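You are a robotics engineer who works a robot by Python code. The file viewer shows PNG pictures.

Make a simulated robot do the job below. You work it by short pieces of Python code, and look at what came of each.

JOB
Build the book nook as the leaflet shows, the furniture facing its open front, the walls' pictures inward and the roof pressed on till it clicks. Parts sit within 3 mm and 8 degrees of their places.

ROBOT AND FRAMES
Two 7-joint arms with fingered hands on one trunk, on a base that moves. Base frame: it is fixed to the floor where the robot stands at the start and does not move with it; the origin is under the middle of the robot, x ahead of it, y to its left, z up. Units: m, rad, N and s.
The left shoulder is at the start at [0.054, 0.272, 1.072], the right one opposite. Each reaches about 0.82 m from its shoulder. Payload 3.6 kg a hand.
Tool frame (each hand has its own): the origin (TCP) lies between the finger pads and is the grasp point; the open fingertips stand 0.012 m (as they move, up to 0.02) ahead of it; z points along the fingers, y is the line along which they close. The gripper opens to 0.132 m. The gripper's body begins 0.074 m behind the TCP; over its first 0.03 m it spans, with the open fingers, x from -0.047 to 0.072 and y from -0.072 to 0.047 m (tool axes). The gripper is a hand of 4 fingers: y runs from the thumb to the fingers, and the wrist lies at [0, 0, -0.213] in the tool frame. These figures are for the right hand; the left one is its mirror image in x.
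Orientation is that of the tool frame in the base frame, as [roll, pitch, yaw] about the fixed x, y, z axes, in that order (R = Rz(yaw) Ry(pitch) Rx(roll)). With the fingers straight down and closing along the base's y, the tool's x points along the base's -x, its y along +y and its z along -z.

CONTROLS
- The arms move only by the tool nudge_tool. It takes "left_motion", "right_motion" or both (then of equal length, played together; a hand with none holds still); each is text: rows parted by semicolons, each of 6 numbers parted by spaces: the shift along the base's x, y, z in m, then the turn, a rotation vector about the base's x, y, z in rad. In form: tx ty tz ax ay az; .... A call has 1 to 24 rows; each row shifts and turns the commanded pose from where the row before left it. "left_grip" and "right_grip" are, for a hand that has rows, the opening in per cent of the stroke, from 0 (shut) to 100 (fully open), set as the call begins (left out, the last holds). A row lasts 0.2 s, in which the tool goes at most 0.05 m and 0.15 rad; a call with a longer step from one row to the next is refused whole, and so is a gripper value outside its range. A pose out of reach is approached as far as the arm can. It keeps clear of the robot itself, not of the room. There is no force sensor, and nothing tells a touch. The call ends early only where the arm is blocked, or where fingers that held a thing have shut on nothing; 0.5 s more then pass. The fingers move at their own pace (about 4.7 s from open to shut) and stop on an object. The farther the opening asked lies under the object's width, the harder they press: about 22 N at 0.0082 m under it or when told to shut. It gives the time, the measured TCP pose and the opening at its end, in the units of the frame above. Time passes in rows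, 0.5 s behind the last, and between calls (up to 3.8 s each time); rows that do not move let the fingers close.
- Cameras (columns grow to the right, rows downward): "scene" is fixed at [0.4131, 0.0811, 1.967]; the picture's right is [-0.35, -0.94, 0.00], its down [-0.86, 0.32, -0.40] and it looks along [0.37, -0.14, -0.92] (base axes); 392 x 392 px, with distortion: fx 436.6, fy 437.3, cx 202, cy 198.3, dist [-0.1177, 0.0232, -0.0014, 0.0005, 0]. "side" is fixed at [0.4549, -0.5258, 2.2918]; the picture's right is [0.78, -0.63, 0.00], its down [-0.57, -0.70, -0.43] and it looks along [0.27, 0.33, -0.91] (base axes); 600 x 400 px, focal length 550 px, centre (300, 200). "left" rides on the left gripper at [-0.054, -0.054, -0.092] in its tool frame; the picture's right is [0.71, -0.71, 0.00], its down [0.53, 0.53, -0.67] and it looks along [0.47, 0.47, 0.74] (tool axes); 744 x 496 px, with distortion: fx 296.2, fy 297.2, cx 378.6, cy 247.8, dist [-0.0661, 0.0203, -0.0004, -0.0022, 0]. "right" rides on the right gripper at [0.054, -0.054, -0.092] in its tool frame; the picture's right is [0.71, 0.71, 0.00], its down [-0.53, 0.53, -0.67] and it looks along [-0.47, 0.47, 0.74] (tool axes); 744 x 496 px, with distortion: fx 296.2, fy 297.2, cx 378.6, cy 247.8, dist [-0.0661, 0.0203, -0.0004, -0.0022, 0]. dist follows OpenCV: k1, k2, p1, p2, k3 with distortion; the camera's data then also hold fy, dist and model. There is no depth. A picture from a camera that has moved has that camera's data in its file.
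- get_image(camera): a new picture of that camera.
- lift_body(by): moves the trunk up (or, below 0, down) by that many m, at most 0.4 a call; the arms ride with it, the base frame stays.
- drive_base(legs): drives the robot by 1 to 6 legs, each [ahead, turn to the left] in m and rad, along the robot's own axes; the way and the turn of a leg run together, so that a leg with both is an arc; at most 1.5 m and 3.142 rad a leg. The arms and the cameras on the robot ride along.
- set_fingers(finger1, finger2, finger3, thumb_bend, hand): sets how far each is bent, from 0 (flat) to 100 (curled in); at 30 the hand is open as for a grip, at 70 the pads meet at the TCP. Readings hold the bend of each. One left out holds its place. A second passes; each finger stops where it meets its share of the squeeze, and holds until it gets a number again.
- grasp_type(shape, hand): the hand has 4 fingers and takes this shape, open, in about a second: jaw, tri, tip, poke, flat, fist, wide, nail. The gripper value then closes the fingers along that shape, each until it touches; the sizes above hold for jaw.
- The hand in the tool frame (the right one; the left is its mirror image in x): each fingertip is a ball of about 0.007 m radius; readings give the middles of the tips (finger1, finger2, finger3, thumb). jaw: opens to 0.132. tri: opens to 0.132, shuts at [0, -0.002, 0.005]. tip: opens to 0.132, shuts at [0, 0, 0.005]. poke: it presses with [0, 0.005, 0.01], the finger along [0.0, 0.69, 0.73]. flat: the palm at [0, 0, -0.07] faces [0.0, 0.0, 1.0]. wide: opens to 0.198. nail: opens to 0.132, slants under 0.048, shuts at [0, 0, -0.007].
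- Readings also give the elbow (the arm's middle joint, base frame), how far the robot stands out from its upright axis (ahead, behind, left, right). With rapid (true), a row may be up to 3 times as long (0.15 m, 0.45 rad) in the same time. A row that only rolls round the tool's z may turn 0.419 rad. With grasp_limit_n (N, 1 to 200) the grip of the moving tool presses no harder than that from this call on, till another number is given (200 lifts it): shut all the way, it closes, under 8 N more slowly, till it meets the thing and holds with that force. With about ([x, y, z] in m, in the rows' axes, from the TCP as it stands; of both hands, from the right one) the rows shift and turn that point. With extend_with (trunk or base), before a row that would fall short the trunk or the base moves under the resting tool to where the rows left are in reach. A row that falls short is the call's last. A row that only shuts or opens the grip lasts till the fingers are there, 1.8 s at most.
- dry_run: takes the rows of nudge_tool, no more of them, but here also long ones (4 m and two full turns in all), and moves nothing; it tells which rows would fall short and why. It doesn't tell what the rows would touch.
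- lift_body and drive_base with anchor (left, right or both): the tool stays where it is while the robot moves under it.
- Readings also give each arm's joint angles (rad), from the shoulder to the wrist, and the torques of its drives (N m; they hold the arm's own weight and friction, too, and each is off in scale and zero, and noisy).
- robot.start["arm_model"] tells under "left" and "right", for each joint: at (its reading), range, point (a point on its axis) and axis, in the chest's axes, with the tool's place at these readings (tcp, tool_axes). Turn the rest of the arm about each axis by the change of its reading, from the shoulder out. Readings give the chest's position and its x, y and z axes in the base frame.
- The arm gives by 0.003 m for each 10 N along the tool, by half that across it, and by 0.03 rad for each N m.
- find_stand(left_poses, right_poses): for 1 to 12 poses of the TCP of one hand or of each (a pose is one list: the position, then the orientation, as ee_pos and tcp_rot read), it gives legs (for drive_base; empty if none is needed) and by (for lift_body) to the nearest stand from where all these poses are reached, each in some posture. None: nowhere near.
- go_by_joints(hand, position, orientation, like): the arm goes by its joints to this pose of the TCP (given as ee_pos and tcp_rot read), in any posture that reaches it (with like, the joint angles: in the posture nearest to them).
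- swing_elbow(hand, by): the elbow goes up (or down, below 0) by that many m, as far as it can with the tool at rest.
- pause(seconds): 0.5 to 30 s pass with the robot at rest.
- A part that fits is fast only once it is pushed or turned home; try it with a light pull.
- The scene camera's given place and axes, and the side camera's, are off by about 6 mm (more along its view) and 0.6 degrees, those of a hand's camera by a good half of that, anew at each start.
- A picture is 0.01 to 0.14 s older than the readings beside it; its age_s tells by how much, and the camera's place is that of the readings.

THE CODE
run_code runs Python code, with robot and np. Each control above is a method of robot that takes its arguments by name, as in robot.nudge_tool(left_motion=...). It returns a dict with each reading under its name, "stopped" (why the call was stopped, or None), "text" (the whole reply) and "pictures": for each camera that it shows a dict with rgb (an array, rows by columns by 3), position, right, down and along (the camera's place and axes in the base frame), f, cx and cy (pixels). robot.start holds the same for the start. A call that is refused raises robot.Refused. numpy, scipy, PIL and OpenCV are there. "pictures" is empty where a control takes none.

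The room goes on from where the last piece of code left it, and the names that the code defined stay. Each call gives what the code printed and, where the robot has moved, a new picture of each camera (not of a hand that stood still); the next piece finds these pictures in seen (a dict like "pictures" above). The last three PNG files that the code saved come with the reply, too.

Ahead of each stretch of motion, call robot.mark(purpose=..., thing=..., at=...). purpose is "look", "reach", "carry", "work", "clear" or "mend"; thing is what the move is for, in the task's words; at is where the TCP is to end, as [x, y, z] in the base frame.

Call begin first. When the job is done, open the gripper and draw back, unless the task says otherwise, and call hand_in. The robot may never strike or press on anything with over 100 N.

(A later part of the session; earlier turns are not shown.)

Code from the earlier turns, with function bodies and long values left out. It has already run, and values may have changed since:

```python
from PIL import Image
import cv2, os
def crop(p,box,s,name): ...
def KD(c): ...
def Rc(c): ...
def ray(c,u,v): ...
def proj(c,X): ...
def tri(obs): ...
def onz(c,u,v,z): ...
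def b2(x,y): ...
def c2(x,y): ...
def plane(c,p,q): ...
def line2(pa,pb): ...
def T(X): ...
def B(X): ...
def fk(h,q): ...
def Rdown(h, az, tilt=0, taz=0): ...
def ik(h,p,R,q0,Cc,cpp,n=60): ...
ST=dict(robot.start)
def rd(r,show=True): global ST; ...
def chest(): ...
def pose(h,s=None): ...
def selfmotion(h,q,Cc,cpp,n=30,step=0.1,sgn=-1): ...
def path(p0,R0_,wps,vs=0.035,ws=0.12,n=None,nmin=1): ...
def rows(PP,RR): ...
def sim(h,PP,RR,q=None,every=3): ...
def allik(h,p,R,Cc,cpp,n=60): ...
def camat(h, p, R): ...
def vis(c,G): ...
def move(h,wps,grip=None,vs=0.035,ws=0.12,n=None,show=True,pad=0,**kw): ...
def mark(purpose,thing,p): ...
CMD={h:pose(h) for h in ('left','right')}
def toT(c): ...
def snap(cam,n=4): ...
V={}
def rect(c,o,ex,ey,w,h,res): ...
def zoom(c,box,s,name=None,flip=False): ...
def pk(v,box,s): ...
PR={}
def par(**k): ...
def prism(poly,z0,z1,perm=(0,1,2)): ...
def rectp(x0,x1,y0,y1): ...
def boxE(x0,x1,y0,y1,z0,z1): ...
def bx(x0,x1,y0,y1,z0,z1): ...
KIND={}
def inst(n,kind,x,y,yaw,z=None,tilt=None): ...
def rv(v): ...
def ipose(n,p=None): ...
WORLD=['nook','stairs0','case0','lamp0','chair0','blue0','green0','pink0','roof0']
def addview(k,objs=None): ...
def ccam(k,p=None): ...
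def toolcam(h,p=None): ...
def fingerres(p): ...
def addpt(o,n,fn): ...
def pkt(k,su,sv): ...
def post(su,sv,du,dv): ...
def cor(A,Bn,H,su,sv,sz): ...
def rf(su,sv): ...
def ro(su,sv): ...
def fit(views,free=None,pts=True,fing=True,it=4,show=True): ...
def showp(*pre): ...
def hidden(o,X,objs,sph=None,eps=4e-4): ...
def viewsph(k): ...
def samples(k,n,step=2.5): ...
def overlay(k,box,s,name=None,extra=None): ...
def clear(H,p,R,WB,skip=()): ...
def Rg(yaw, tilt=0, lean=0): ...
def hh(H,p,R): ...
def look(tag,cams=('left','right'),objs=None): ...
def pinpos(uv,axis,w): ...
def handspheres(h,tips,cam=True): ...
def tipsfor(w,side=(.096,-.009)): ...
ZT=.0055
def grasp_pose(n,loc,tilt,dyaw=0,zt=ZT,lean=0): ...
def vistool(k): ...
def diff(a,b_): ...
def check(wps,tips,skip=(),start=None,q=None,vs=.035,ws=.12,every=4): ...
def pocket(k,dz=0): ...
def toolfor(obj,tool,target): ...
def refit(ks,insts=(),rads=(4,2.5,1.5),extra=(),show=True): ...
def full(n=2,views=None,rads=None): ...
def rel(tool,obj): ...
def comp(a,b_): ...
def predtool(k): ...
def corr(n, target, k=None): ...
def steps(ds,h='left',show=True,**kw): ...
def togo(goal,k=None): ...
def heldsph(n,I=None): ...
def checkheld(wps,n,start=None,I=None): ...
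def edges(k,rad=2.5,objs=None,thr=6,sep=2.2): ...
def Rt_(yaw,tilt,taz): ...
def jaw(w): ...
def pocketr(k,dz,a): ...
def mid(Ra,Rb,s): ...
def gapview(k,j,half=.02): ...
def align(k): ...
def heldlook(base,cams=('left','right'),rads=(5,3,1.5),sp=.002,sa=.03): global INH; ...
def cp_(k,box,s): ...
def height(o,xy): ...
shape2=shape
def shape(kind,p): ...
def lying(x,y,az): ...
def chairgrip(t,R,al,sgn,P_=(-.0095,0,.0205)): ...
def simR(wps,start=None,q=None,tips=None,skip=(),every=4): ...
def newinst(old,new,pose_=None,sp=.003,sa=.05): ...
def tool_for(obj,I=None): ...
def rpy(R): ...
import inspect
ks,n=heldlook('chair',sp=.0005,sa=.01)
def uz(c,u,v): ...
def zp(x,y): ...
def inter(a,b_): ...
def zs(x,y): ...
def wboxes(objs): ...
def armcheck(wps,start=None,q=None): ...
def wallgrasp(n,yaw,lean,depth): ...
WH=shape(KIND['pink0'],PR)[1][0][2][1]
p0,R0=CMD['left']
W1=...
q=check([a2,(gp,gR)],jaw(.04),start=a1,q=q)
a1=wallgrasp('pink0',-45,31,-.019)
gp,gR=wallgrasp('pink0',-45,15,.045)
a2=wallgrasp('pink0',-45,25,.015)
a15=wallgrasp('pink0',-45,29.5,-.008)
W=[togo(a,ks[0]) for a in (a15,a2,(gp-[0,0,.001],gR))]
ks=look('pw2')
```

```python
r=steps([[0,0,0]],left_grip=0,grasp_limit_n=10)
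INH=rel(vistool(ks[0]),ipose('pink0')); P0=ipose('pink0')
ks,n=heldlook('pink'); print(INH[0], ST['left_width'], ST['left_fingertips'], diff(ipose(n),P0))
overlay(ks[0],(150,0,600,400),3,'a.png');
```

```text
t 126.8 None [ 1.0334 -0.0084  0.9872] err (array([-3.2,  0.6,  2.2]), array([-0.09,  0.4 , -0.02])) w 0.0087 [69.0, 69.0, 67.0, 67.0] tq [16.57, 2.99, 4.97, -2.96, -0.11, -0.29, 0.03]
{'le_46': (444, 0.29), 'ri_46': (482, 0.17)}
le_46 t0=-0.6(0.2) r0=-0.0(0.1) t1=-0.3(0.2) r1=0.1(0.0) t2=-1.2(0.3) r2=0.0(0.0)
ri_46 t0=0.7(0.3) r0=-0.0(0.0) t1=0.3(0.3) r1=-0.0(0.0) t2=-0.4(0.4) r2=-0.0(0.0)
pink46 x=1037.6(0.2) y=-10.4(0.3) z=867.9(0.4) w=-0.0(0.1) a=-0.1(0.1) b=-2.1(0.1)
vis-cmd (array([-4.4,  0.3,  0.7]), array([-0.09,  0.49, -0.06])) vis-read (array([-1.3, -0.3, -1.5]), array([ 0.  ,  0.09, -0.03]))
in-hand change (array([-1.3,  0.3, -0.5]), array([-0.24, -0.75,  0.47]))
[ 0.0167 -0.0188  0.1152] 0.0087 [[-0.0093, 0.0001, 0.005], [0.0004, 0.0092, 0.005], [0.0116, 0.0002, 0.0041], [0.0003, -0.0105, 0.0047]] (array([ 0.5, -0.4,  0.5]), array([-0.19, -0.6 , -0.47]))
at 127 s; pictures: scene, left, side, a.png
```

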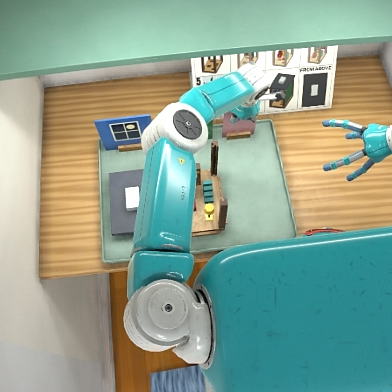

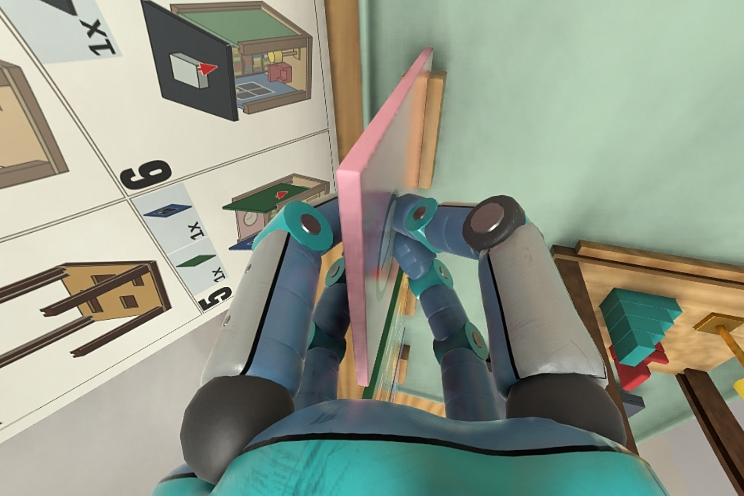

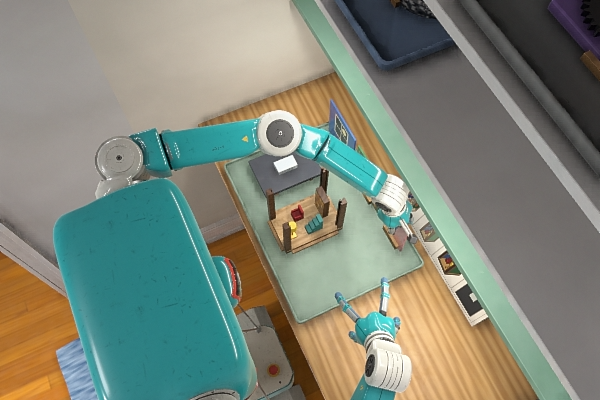

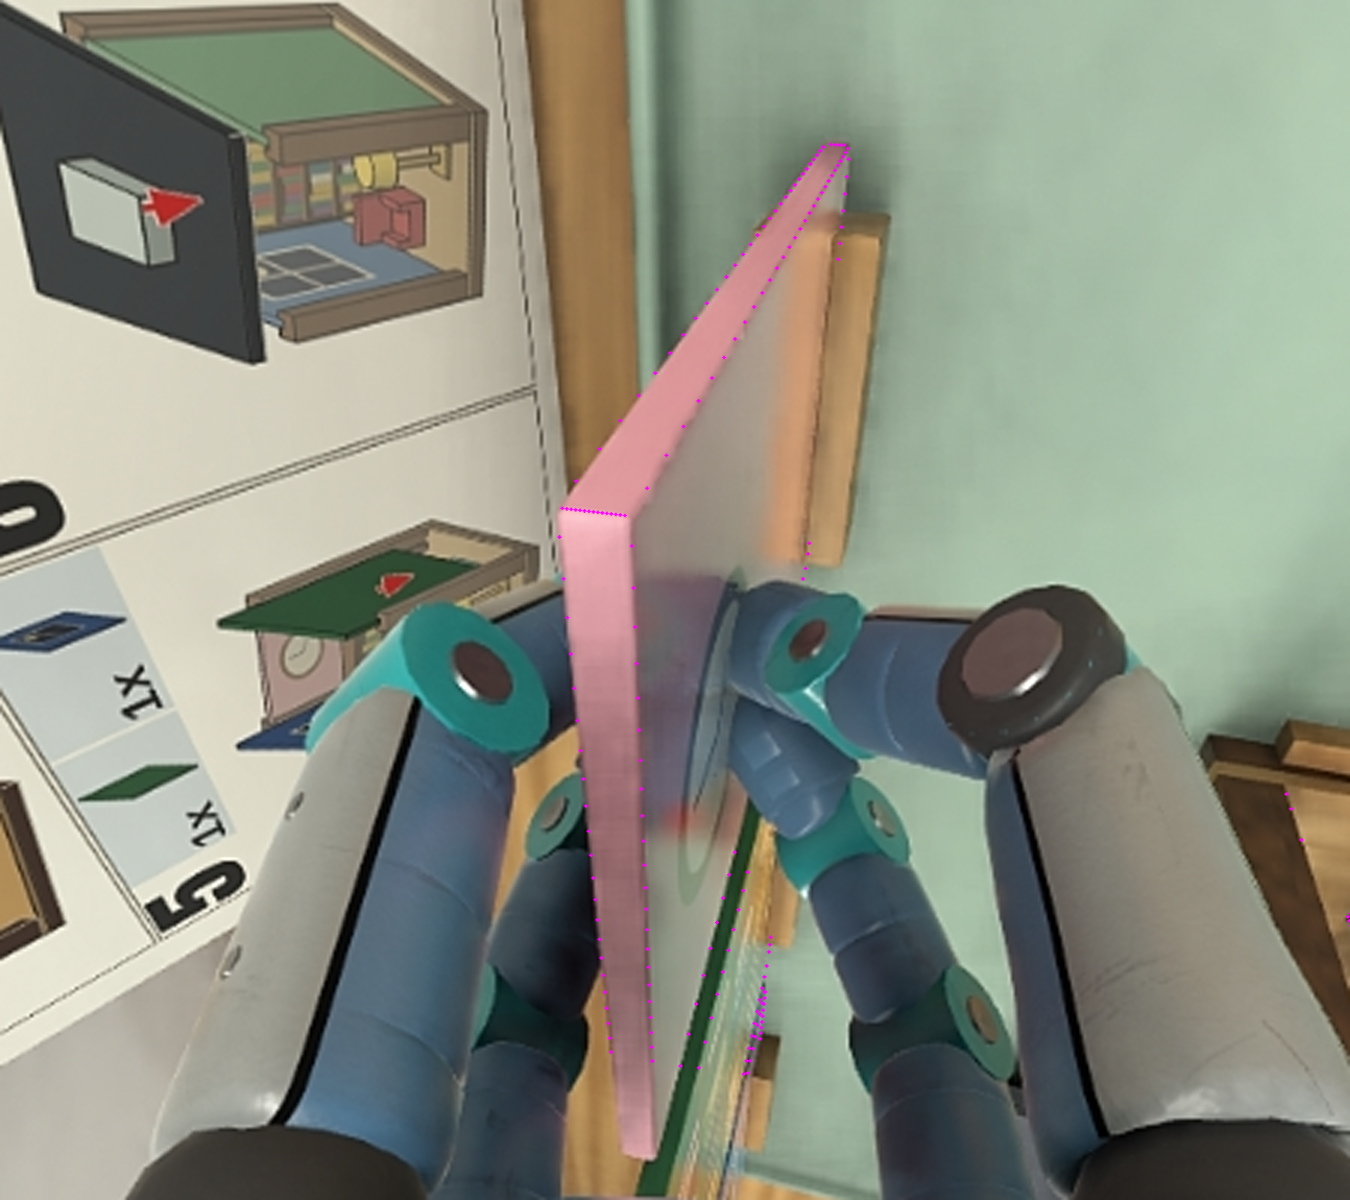

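```python
def slot(which,dz=0):
    t,R=ipose('nook'); pu,pv=POSTU,POSTV
    loc,yw={'pink':([pu,0],0),'green':([0,-pv],-90),'blue':([0,pv],90)}[which]
    return t+R@[*loc,PR['hf']+dz],R@rv([0,0,np.radians(yw)])
print({k:round(float(v),4) for k,v in PR.items() if '_' not in k})
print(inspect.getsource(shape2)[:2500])
p0,R0=CMD['left']; ln=lambda a:rv([0,-np.radians(a),0])
W=[(p0+[-.0006,0,.012],ln(.5)@R0),(p0+[-.006,0,.03],ln(3.5)@R0)]
off=vistool(ks[0])[0]-p0
check([(a+off,b_) for a,b_ in W],jaw(.009),skip=(n,),start=(p0+off,R0)); armcheck([(a+off,b_) for a,b_ in W],start=(p0+off,R0))
```

```text
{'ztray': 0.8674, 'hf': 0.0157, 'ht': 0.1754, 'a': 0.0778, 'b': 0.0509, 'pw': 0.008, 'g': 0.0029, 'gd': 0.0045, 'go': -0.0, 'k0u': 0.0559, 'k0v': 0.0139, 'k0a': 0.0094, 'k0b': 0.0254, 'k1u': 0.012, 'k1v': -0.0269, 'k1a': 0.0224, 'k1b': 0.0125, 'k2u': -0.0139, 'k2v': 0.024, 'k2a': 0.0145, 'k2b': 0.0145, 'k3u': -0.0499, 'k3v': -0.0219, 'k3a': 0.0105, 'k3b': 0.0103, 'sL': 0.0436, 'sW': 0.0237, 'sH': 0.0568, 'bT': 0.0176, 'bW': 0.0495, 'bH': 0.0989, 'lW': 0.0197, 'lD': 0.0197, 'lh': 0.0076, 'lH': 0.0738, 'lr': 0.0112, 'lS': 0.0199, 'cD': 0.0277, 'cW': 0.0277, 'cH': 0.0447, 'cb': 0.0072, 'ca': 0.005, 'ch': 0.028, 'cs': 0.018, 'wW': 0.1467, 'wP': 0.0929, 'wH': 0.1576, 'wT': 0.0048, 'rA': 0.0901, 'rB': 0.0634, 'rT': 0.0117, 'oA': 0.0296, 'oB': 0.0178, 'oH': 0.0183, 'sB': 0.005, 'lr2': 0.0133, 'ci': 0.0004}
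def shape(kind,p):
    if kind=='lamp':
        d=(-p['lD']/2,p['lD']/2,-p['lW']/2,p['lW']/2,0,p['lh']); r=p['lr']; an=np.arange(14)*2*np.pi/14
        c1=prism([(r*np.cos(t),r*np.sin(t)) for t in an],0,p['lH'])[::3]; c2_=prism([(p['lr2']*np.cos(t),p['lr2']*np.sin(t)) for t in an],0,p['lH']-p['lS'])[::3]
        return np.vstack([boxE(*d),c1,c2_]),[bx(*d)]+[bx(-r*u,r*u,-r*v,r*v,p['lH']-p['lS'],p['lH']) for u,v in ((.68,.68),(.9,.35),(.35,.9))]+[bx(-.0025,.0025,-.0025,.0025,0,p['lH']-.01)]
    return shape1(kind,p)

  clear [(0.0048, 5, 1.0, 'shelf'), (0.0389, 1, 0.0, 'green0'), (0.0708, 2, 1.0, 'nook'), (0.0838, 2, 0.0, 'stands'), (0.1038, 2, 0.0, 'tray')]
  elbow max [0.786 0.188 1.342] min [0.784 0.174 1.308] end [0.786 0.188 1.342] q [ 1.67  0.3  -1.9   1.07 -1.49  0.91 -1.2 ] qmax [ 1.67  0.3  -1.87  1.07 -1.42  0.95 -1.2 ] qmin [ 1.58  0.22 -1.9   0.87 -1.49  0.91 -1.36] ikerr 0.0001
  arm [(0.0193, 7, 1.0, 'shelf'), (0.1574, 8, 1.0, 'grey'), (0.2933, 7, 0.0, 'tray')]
at 127 s; pictures: none, as the robot has not moved
```

```python
POSTU,POSTV=PR['a'],PR['b']
mark('carry','pink back wall',tool_for(slot('pink'))[0])
r=move('left',W,vs=.009)
ks,n=heldlook('pink',rads=(10,6,3,1.5),sa=.08); print(INH[0], ST['left_width'], ST['left_fingertips'], diff(ipose(n),P0))
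overlay(ks[0],(150,0,600,400),3,'a.png'); overlay(ks[1],(130,0,450,420),3,'b.png');
```

```text
t 128.3 stopped None
  left [ 1.0282 -0.0083  1.0159] y [0.662 0.715 0.224] z [ 0.321 -0.    -0.947] w 0.0086 [69.0, 69.0, 69.0, 67.0] el [0.785 0.189 1.344] q [1.663, 0.298, -1.894, 1.058, -1.485, 0.922, -1.211]
  right [ 0.8311 -0.202   1.1001] y [-0.692  0.635  0.344] z [ 0.254  0.66  -0.707] w 0.1313 [29.0, 30.0, 30.0, 31.0] el [ 0.596 -0.45   1.055] q [0.354, 0.419, -0.12, 2.218, -2.047, 1.689, 1.707]
  err mm [-2.4  0.7  0.9] deg [-0.14  0.17  0.18]
{'le_47': (399, 0.24), 'ri_47': (468, 0.18)}
le_47 t0=-0.9(0.2) r0=-0.0(0.1) t1=0.8(0.3) r1=0.1(0.0) t2=-0.9(0.3) r2=-0.1(0.0)
ri_47 t0=0.8(0.3) r0=-0.1(0.0) t1=0.2(0.3) r1=-0.1(0.0) t2=-0.1(0.4) r2=0.0(0.0)
pink47 x=1042.7(0.2) y=-11.8(0.6) z=889.3(0.4) w=-0.4(0.1) a=-1.6(0.2) b=-5.1(0.1)
vis-cmd (array([-2.9, -0.5,  0.7]), array([-0.12,  0.3 ,  0.05])) vis-read (array([-0.6, -1.2, -0.2]), array([ 0.03,  0.13, -0.14]))
in-hand change (array([ 0.4, -1. ,  9.4]), array([ 1.59, -0.61,  0.06]))
[ 0.0171 -0.0198  0.1246] 0.0086 [[-0.0093, 0.0001, 0.005], [0.0, 0.0091, 0.0051], [0.0092, -0.0003, 0.0049], [0.0003, -0.0105, 0.0047]] (array([ 5.6, -1.8, 22. ]), array([-1.69, -3.62, -0.87]))
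at 128 s; pictures: scene, left, side, a.png, b.png
```

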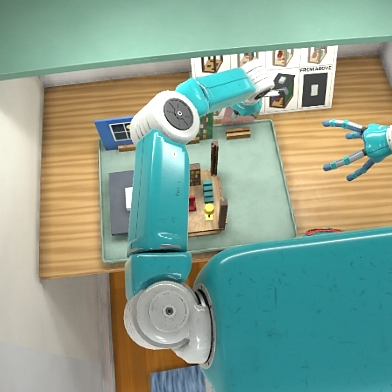

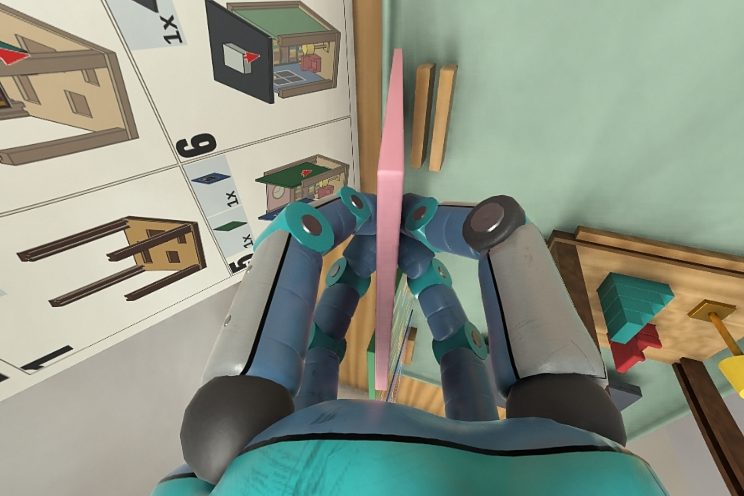

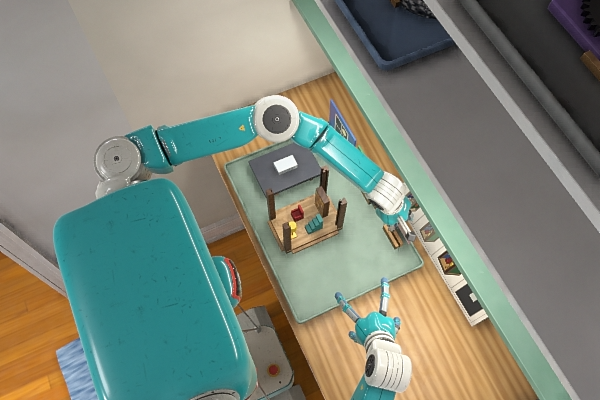

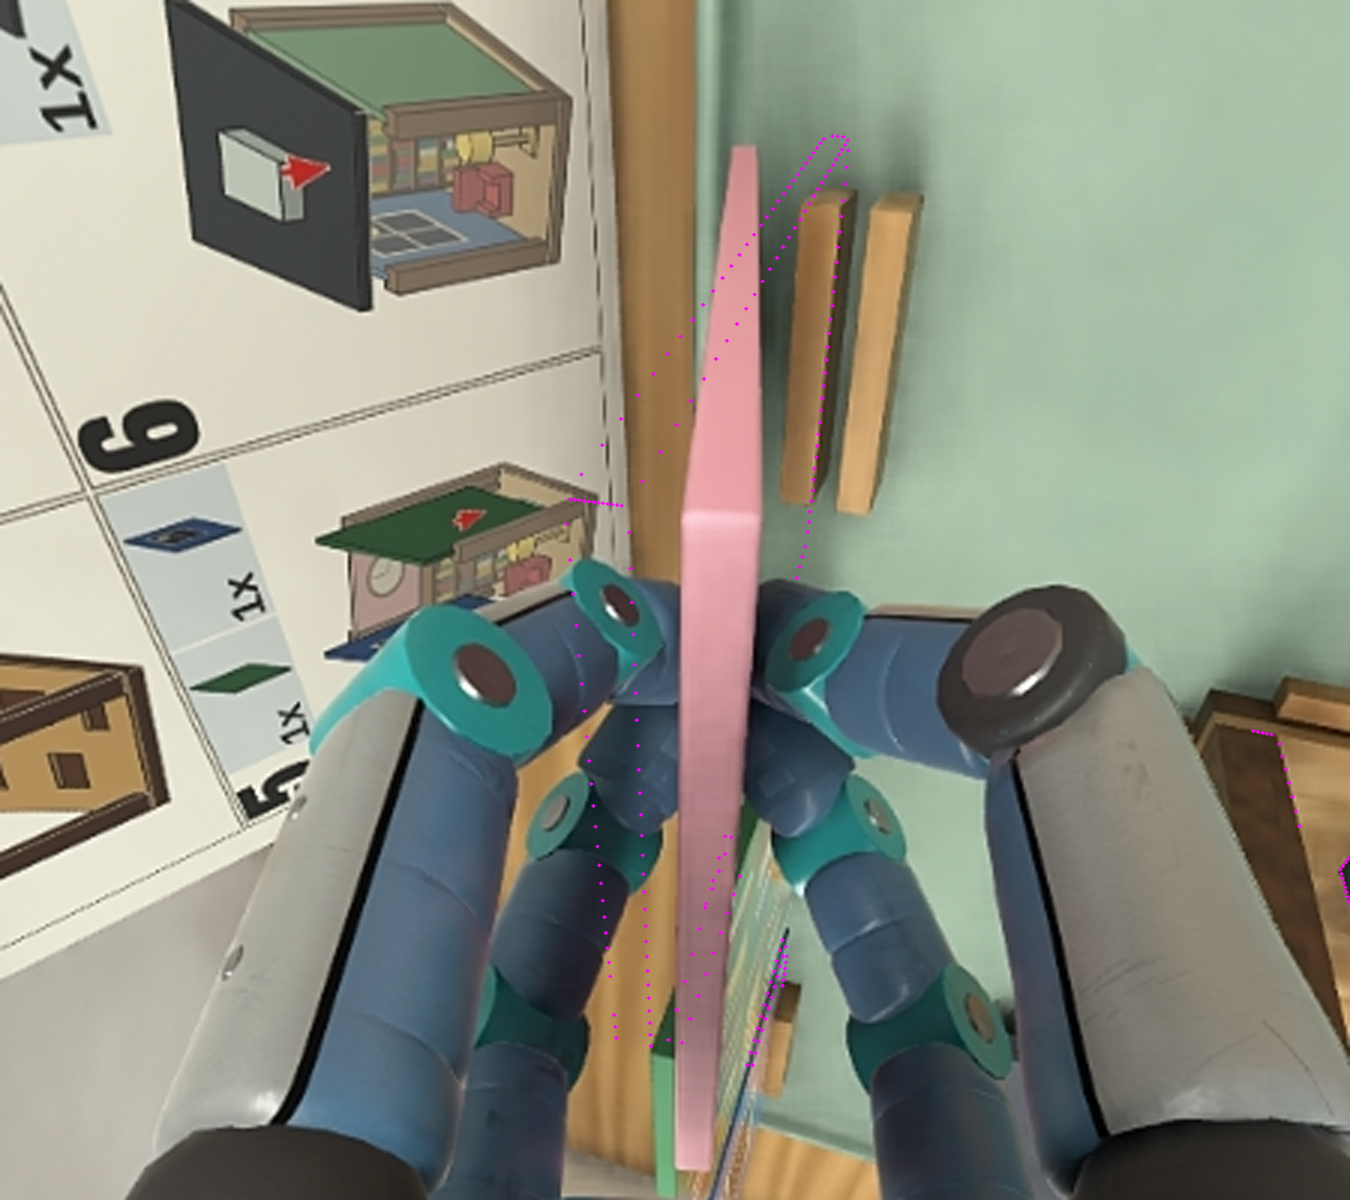

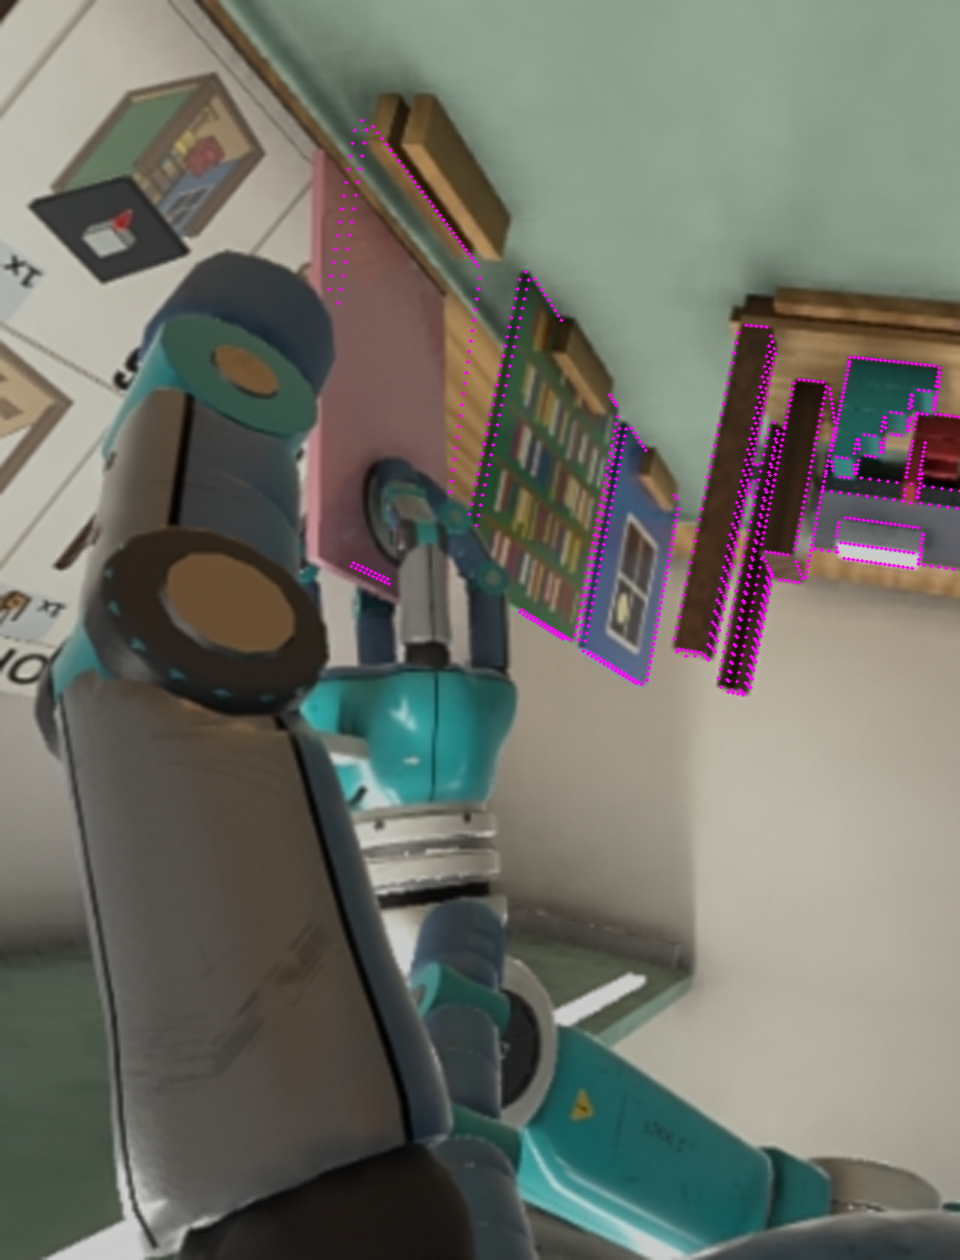

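```python
def aligned(yaw,depth=.045,tilt=0):
    Rr=Rt_(yaw,tilt,180); return rel((np.array([0,0,WH-depth])-ZT*Rr[:,2],Rr),(np.zeros(3),np.eye(3)))
def reheld(I,rads=(8,5,3,1.5),sp=.003,sa=.05):
    global INH
    newinst(n,n,comp(vistool(ks[0]),I),sp,sa); refit(ks,[n],rads); INH=rel(vistool(ks[0]),ipose(n)); print('vs guess',diff(ipose(n),comp(vistool(ks[0]),I)))
reheld(aligned(-45,.045,1.5))
overlay(ks[0],(150,0,600,400),3,'a.png'); overlay(ks[1],(130,0,450,420),3,'b.png');
gl=tool_for(slot('pink',PR['ht']-PR['hf'])); print(gl, ipose(n)[0])
p0,R0=CMD['left']
W=[(p0+[-.03,0,.012],R0),((.945,-.003,1.075),mid(R0,gl[1],.25)),((.908,.005,1.165),mid(R0,gl[1],.65)),((.905,.05,1.188),mid(R0,gl[1],.9)),(gl[0]+[0,-.008,.022],gl[1]),(gl[0]+[.002,0,.008],gl[1])]
check(W,jaw(.009),skip=(n,)); armcheck(W); checkheld(W,n);
```

```text
{'le_47': (430, 0.18), 'ri_47': (489, 0.18)}
le_47 t0=-0.9(0.2) r0=-0.0(0.1) t1=0.8(0.3) r1=0.1(0.0) t2=-0.8(0.3) r2=-0.1(0.0)
ri_47 t0=0.8(0.3) r0=-0.0(0.0) t1=0.2(0.3) r1=-0.0(0.0) t2=-0.3(0.4) r2=-0.0(0.0)
pink47 x=1058.6(0.2) y=-10.5(0.3) z=902.8(0.3) w=-0.3(0.1) a=0.2(0.1) b=-15.3(0.1)
vis-cmd (array([-3. , -0.5,  0.8]), array([-0.12,  0.28,  0.05])) vis-read (array([-0.6, -1.2, -0.1]), array([ 0.02,  0.11, -0.13]))
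vs guess (array([-3.9, -0.8, -0.2]), array([ 0.51,  1.79, -0.68]))
(array([0.9144, 0.1301, 1.16  ]), array([[-0.7208,  0.6908,  0.0575],
       [ 0.6917,  0.7221, -0.0042],
       [-0.0444,  0.0367, -0.9983]])) [ 1.0586 -0.0105  0.9028]
  clear [(0.0029, 5, 0.0, 'shelf'), (0.0472, 2, 0.19, 'nook'), (0.0474, 1, 0.0, 'green0'), (0.07, -1, 0.29, 'righthand'), (0.0968, 5, 0.76, 'grey')]
  elbow max [0.787 0.349 1.474] min [0.73  0.186 1.339] end [0.731 0.349 1.459] q [ 1.9   0.93 -1.8   1.69 -1.2   1.22 -1.32] qmax [ 1.98  0.93 -1.75  1.69 -1.17  1.24 -0.97] qmin [ 1.66  0.29 -1.92  1.03 -1.53  0.91 -1.32] ikerr 0.0001
  arm [(0.0176, 7, 0.0, 'shelf'), (0.0767, 8, 0.58, 'grey'), (0.1406, 8, 1.0, 'lwall')]
  held [(18, 'stands'), (19, 'stands'), (27, 'stands'), (34, 'green0'), (46, 'green0'), (42, 'nook'), (36, 'nook'), (30, 'nook'), (26, 'nook'), (23, 'nook'), (21, 'nook'), (20, 'nook'), (21, 'nook'), (28, 'nook'), (28, 'nook'), (27, 'nook'), (25, 'nook'), (22, 'nook'), (8, 'nook')]
at 128 s; pictures: a.png, b.png
```

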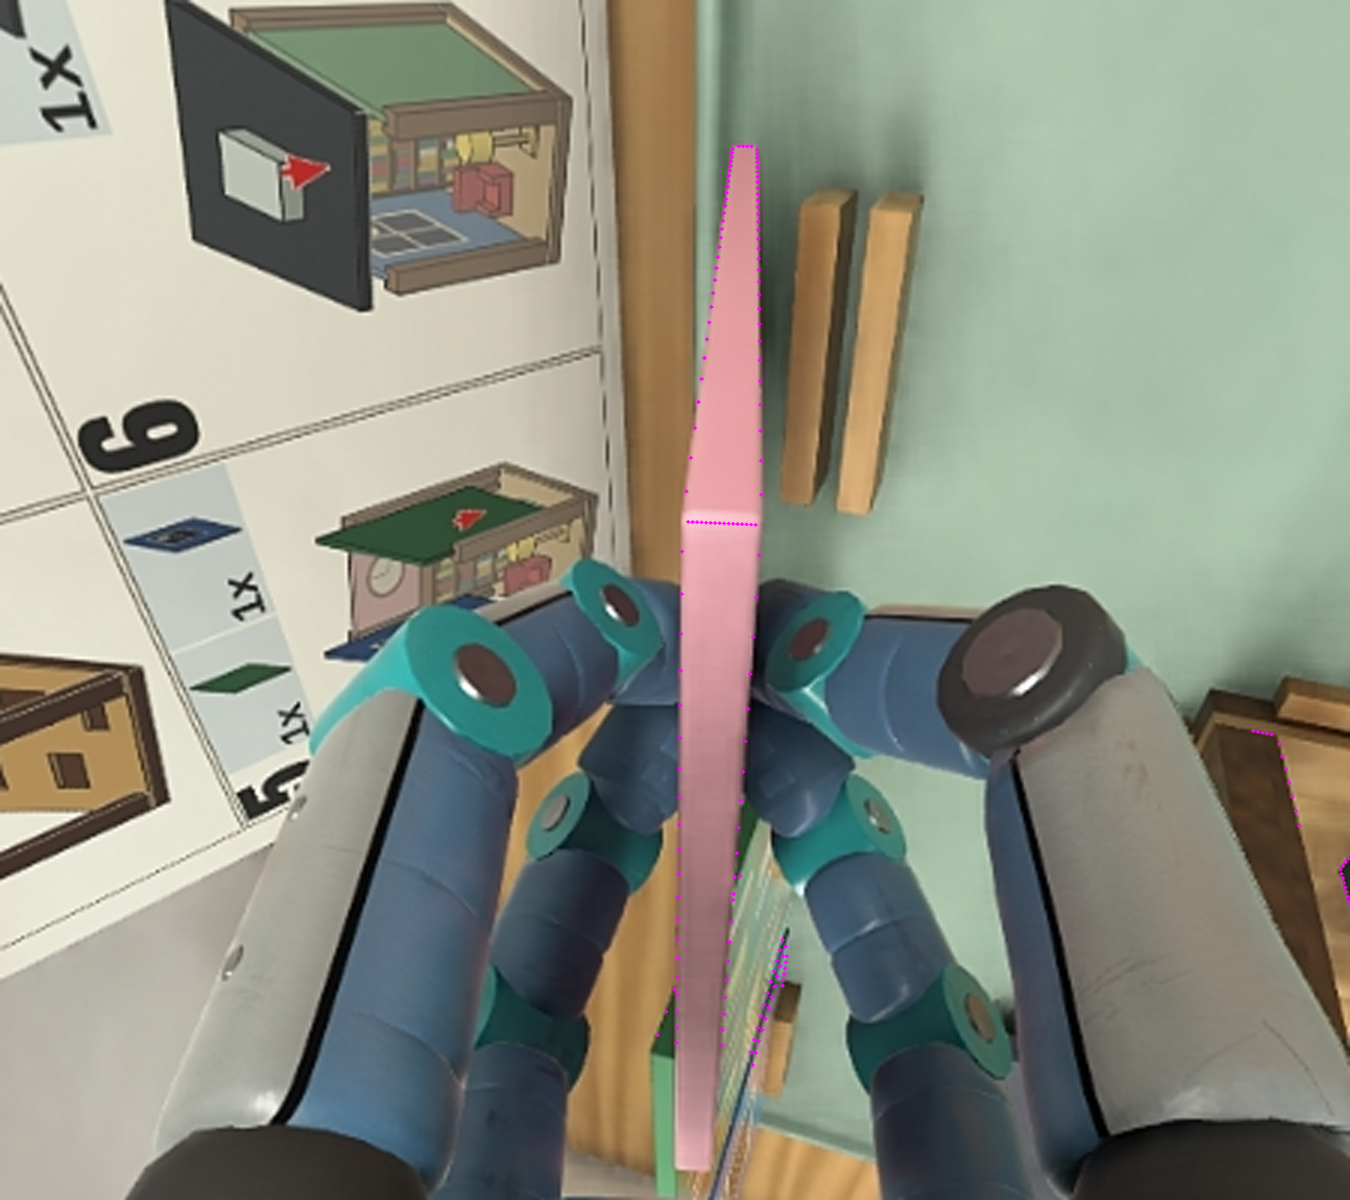

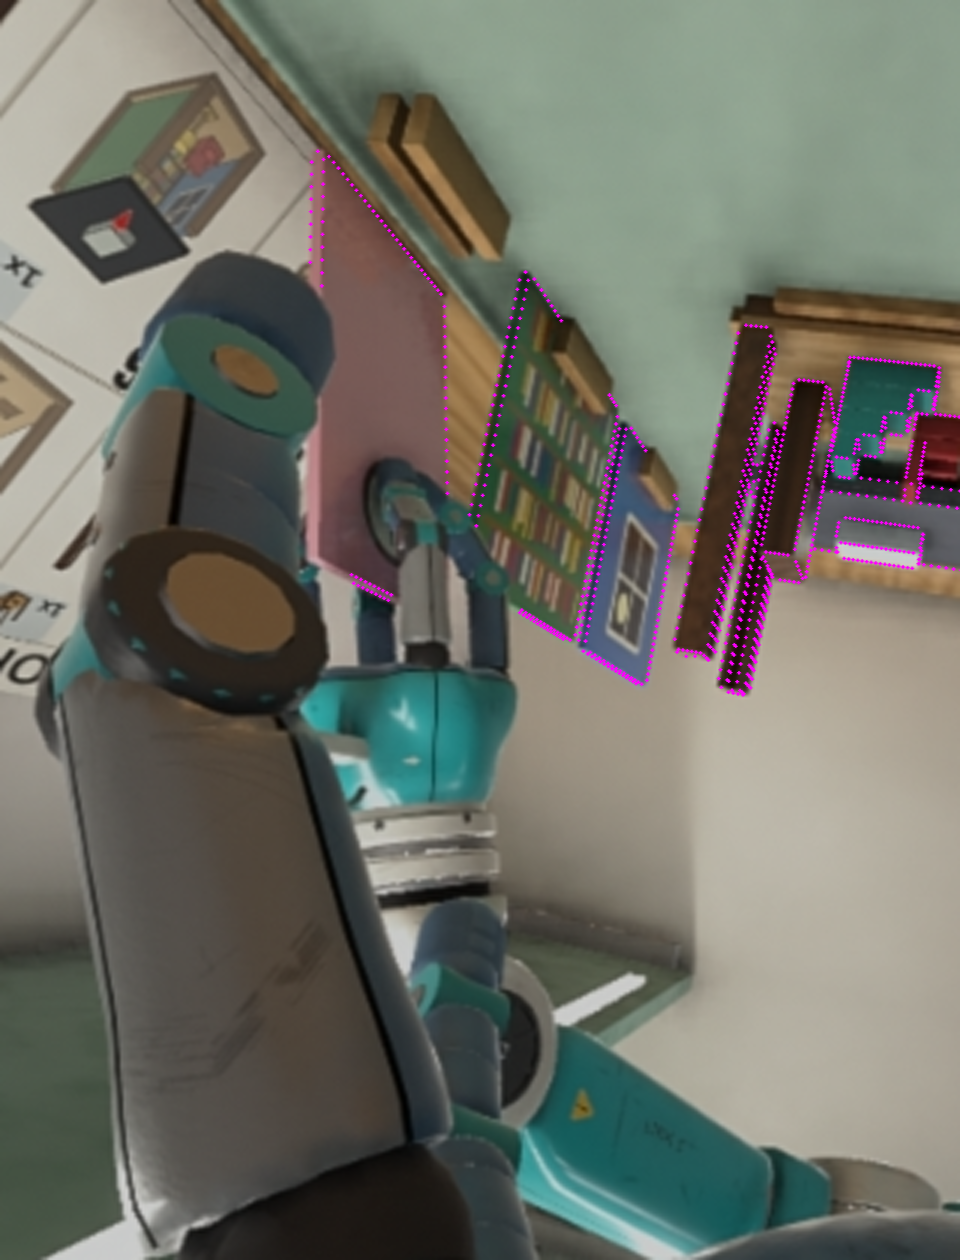

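```python
W[0]=(p0+[-.032,0,.008],R0); W[1]=((.94,-.003,1.068),W[1][1])
r=move('left',W,vs=.028)
ks,n=heldlook('pink',rads=(8,5,3,1.5),sa=.05); HT=PR['ht']-PR['hf']; print(diff(ipose(n),slot('pink',HT)))
overlay(ks[0],(300,0,520,200),5,'a.png'); overlay(ks[1],(310,170,430,330),7,'b.png');
```

```text
t 131.6 stopped None
  left [0.9136 0.1293 1.1697] y [0.693 0.72  0.035] z [ 0.056 -0.006 -0.998] w 0.0086 [69.0, 69.0, 69.0, 67.0] el [0.729 0.347 1.465] q [1.918, 0.93, -1.82, 1.703, -1.187, 1.204, -1.328]
  right [ 0.831  -0.2018  1.1002] y [-0.692  0.635  0.344] z [ 0.254  0.66  -0.707] w 0.1313 [29.0, 30.0, 30.0, 31.0] el [ 0.596 -0.45   1.055] q [0.356, 0.419, -0.119, 2.218, -2.046, 1.689, 1.707]
  err mm [-2.9 -0.8  1.7] deg [-0.07  0.1  -0.16]
{'le_48': (867, 0.17), 'ri_48': (524, 0.15)}
le_48 t0=0.3(0.2) r0=0.0(0.0) t1=-1.1(0.1) r1=0.1(0.0) t2=1.0(0.1) r2=0.0(0.0)
ri_48 t0=0.6(0.3) r0=-0.0(0.0) t1=0.2(0.3) r1=-0.1(0.0) t2=-0.3(0.4) r2=-0.0(0.0)
pink48 x=915.2(0.1) y=127.6(0.7) z=1051.1(0.4) w=0.2(0.1) a=-0.1(0.2) b=-0.5(0.1)
vis-cmd (array([-2.3, -0.8,  0.3]), array([-0.13,  0.12, -0.27])) vis-read (array([ 0.6,  0. , -1.4]), array([-0.05,  0.01, -0.11]))
in-hand change (array([-0.9,  0.9,  0. ]), array([-0.49, -0.43, -0.05]))
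(array([ 0.8, -1. ,  8.3]), array([-0.07, -0.53, -0.22]))
at 132 s; pictures: scene, left, side, a.png, b.png
```

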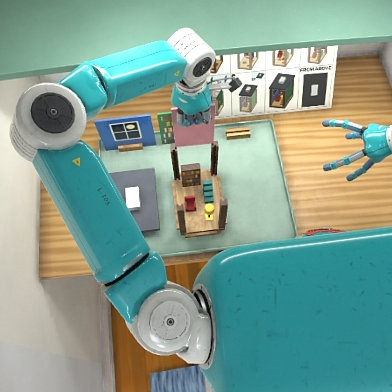

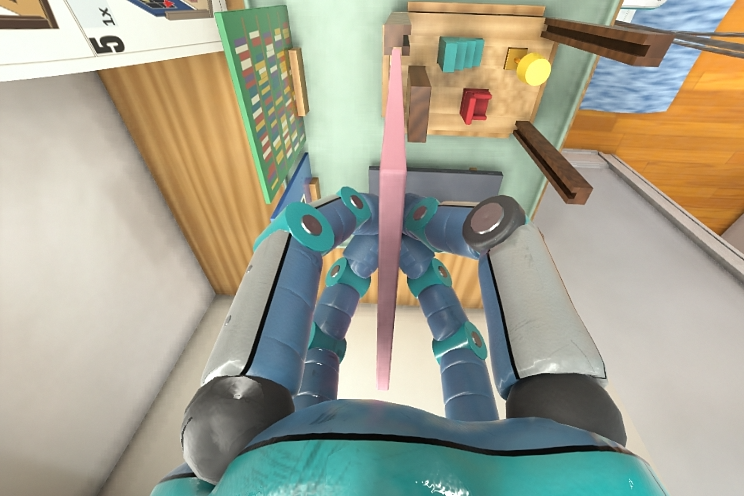

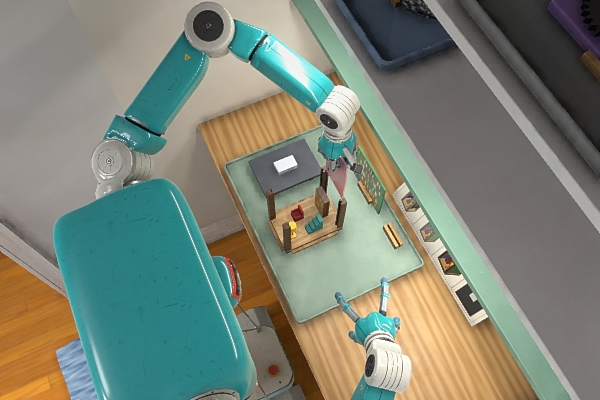

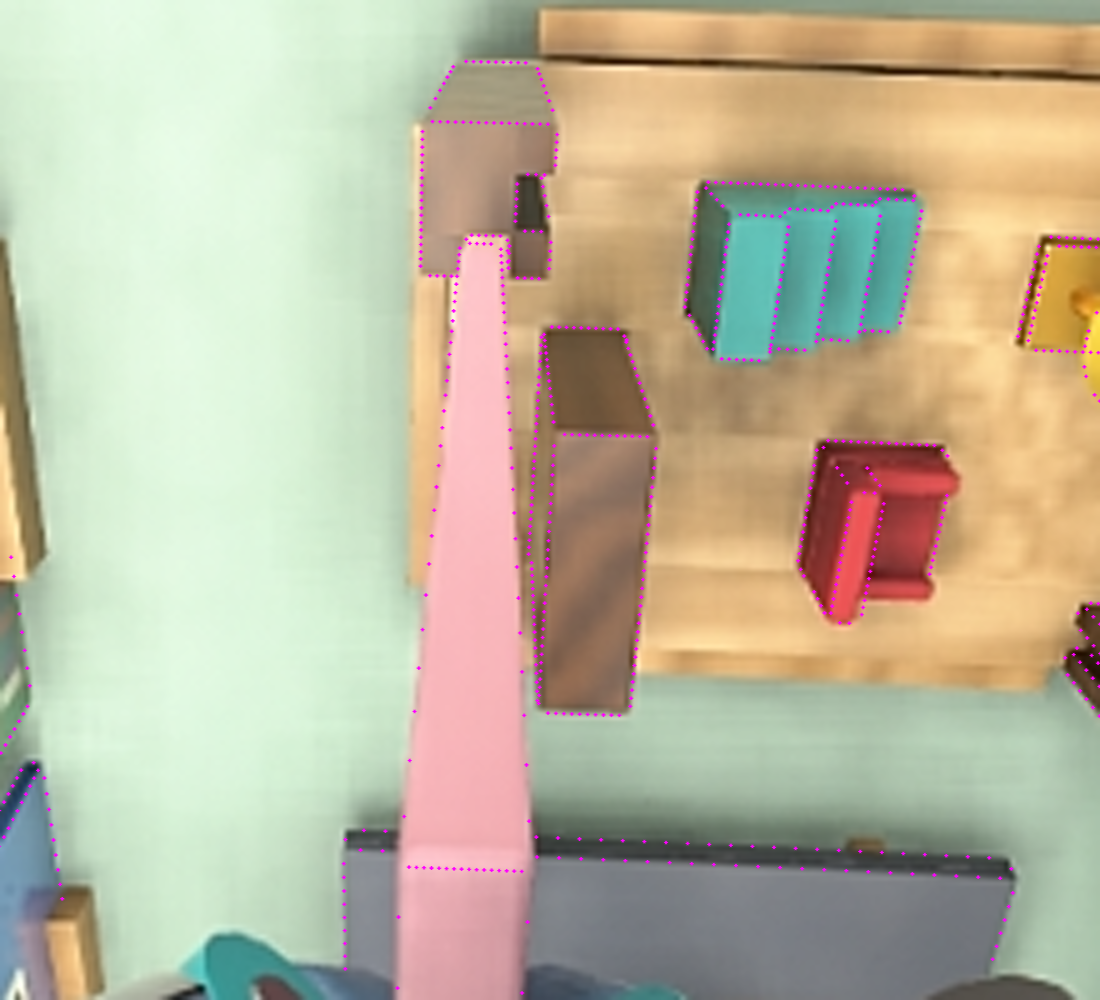

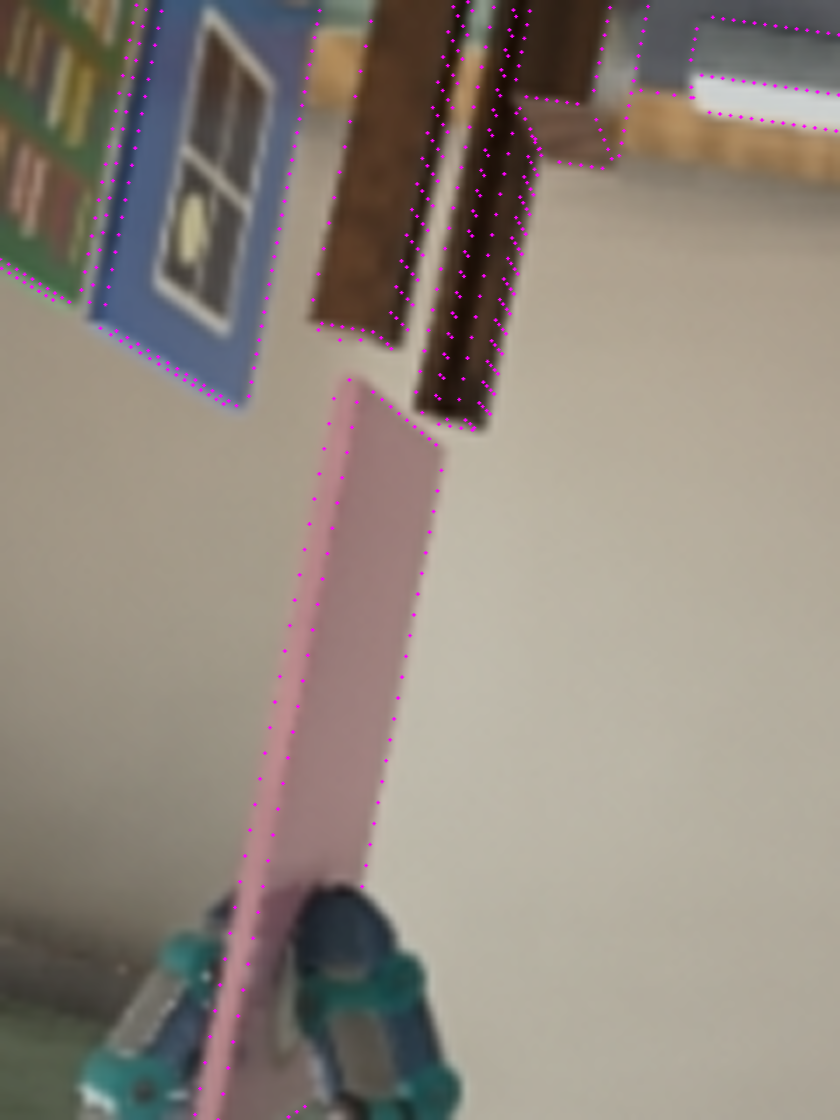

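```python
def wallcorners(n):
    t,R=ipose(n); w=shape(KIND[n],PR)[1][0][1][1]; return [t+R@[0,s*w,0] for s in (-1,1)]
def report(n,which):
    t,R=slot(which,HT); w=shape(KIND[n],PR)[1][0][1][1]
    print('corners (normal,along,z) mm',[(((c-t)@R-[0,s*w,0])*1e3).round(2) for c,s in zip(wallcorners(n),(-1,1))],'pose',diff(ipose(n),(t,R)))
def postview(k,which,s,half=.014,res=.00005):
    t,R=slot(which,HT); w=(POSTV if which=='pink' else POSTU); c=t+R@[0,s*(w-.004),0]
    im=rect(ccam(k),c+R@[half,half,0],-R[:,1],-R[:,0],2*half,2*half,res).copy()
    f=lambda x,y:(int(round((half-(y-s*(w-.004)))/res)),int(round((half-x)/res)))
    g=PR['g'];pw=PR['pw']
    pts=[f(pw,s*(w-pw)),f(g,s*(w-pw)),f(g,s*(w-pw+PR['gd'])),f(-g,s*(w-pw+PR['gd'])),f(-g,s*(w-pw)),f(-pw,s*(w-pw)),f(-pw,s*(w+pw)),f(pw,s*(w+pw))]
    cv2.polylines(im,[np.array(pts)],True,(0,255,255),1); return im
report(n,'pink')
Image.fromarray(np.hstack([postview(ks[0],'pink',-1),postview(ks[0],'pink',1)])).save('a.png')
overlay(ks[0],(376,10,420,70),18,'b.png'); overlay(ks[1],(345,200,390,245),20,'c.png');
```

```text
corners (normal,along,z) mm [array([ 0.58, -1.05,  8.39]), array([ 0.94, -1.05,  8.28])] pose (array([ 0.8, -1. ,  8.3]), array([-0.07, -0.53, -0.22]))
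at 132 s; pictures: a.png, b.png, c.png
```

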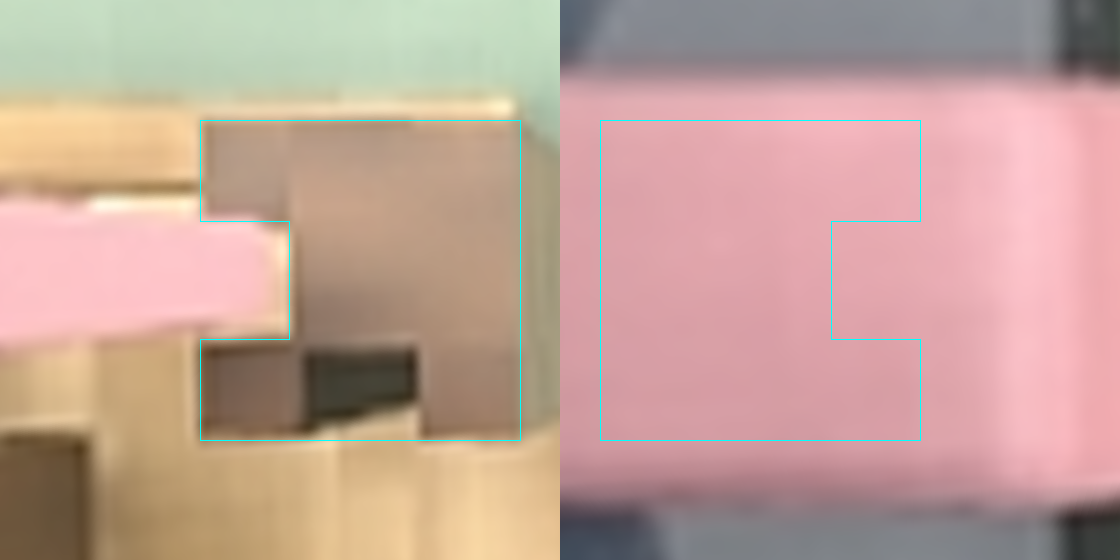

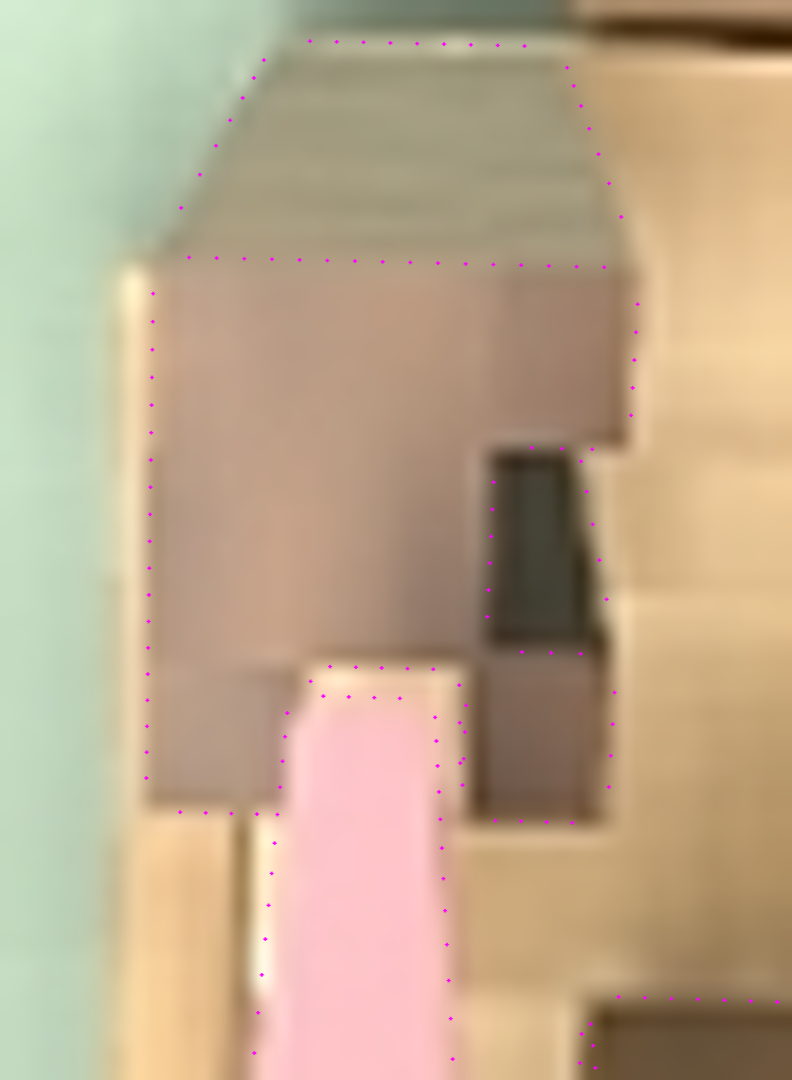

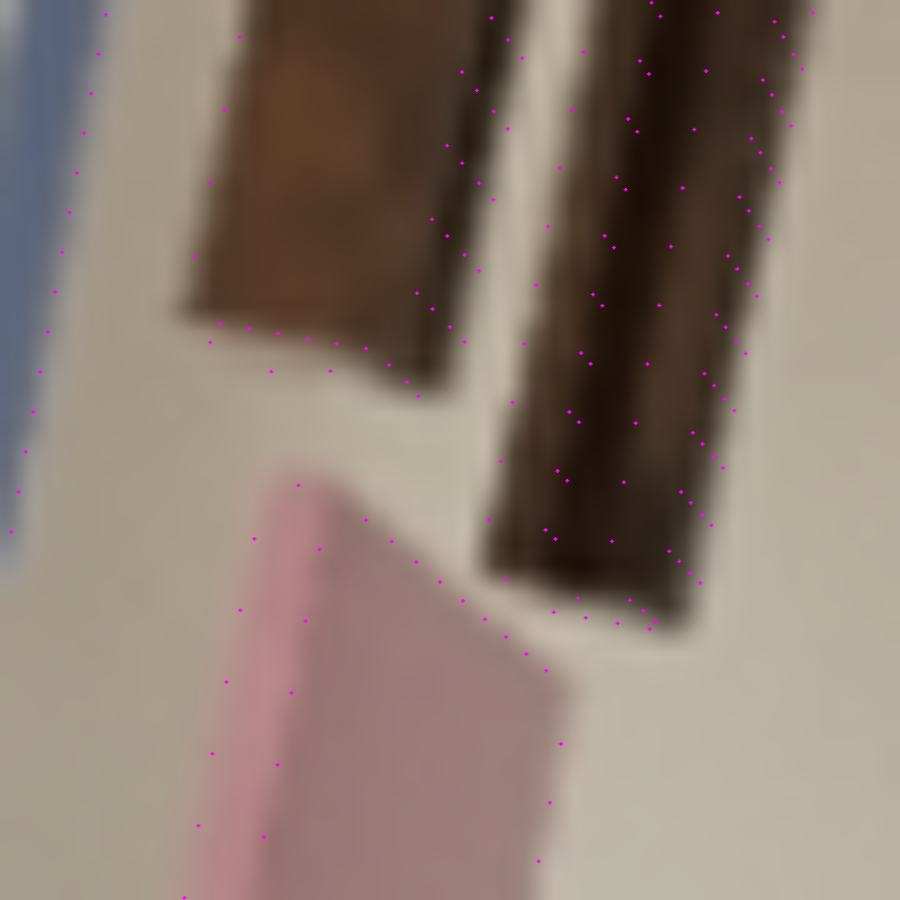

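```python
r=steps([[-.0003,.0005,-.002],[-.0002,.0003,-.002],[0,0,-.0012]])
ks,n=heldlook('pink',rads=(3,2,1.5),sp=.001,sa=.01); report(n,'pink')
Image.fromarray(postview(ks[0],'pink',-1)).save('a.png'); overlay(ks[1],(345,200,390,245),14,'c.png');
```

```text
t 132.5 None [0.9128 0.1308 1.165 ] err (array([-3.2, -0.1,  2.2]), array([-0.07,  0.1 , -0.16])) w 0.0086 [69.0, 69.0, 69.0, 67.0] tq [13.37, 2.4, 5.83, -2.19, 0.03, -0.09, 0.12]
{'le_49': (873, 0.19), 'ri_49': (524, 0.16)}
le_49 t0=-0.8(0.2) r0=0.0(0.0) t1=0.1(0.1) r1=0.1(0.0) t2=0.6(0.1) r2=0.1(0.0)
ri_49 t0=0.7(0.3) r0=-0.0(0.0) t1=0.1(0.3) r1=-0.1(0.0) t2=-0.2(0.4) r2=-0.0(0.0)
pink49 x=913.5(0.1) y=127.9(0.6) z=1046.1(0.4) w=0.2(0.1) a=-0.2(0.2) b=-0.6(0.1)
vis-cmd (array([-3.5, -0.9,  0.5]), array([-0.11,  0.12, -0.28])) vis-read (array([-0.4, -0.8, -1.7]), array([-0.04,  0.02, -0.12]))
in-hand change (array([-0.4, -0.3, -0.1]), array([ 0.07, -0.1 , -0.03]))
corners (normal,along,z) mm [array([-1.09, -0.72,  3.51]), array([-0.75, -0.72,  3.22])] pose (array([-0.9, -0.7,  3.4]), array([-0.17, -0.55, -0.21]))
at 133 s; pictures: scene, left, side, a.png, c.png
```

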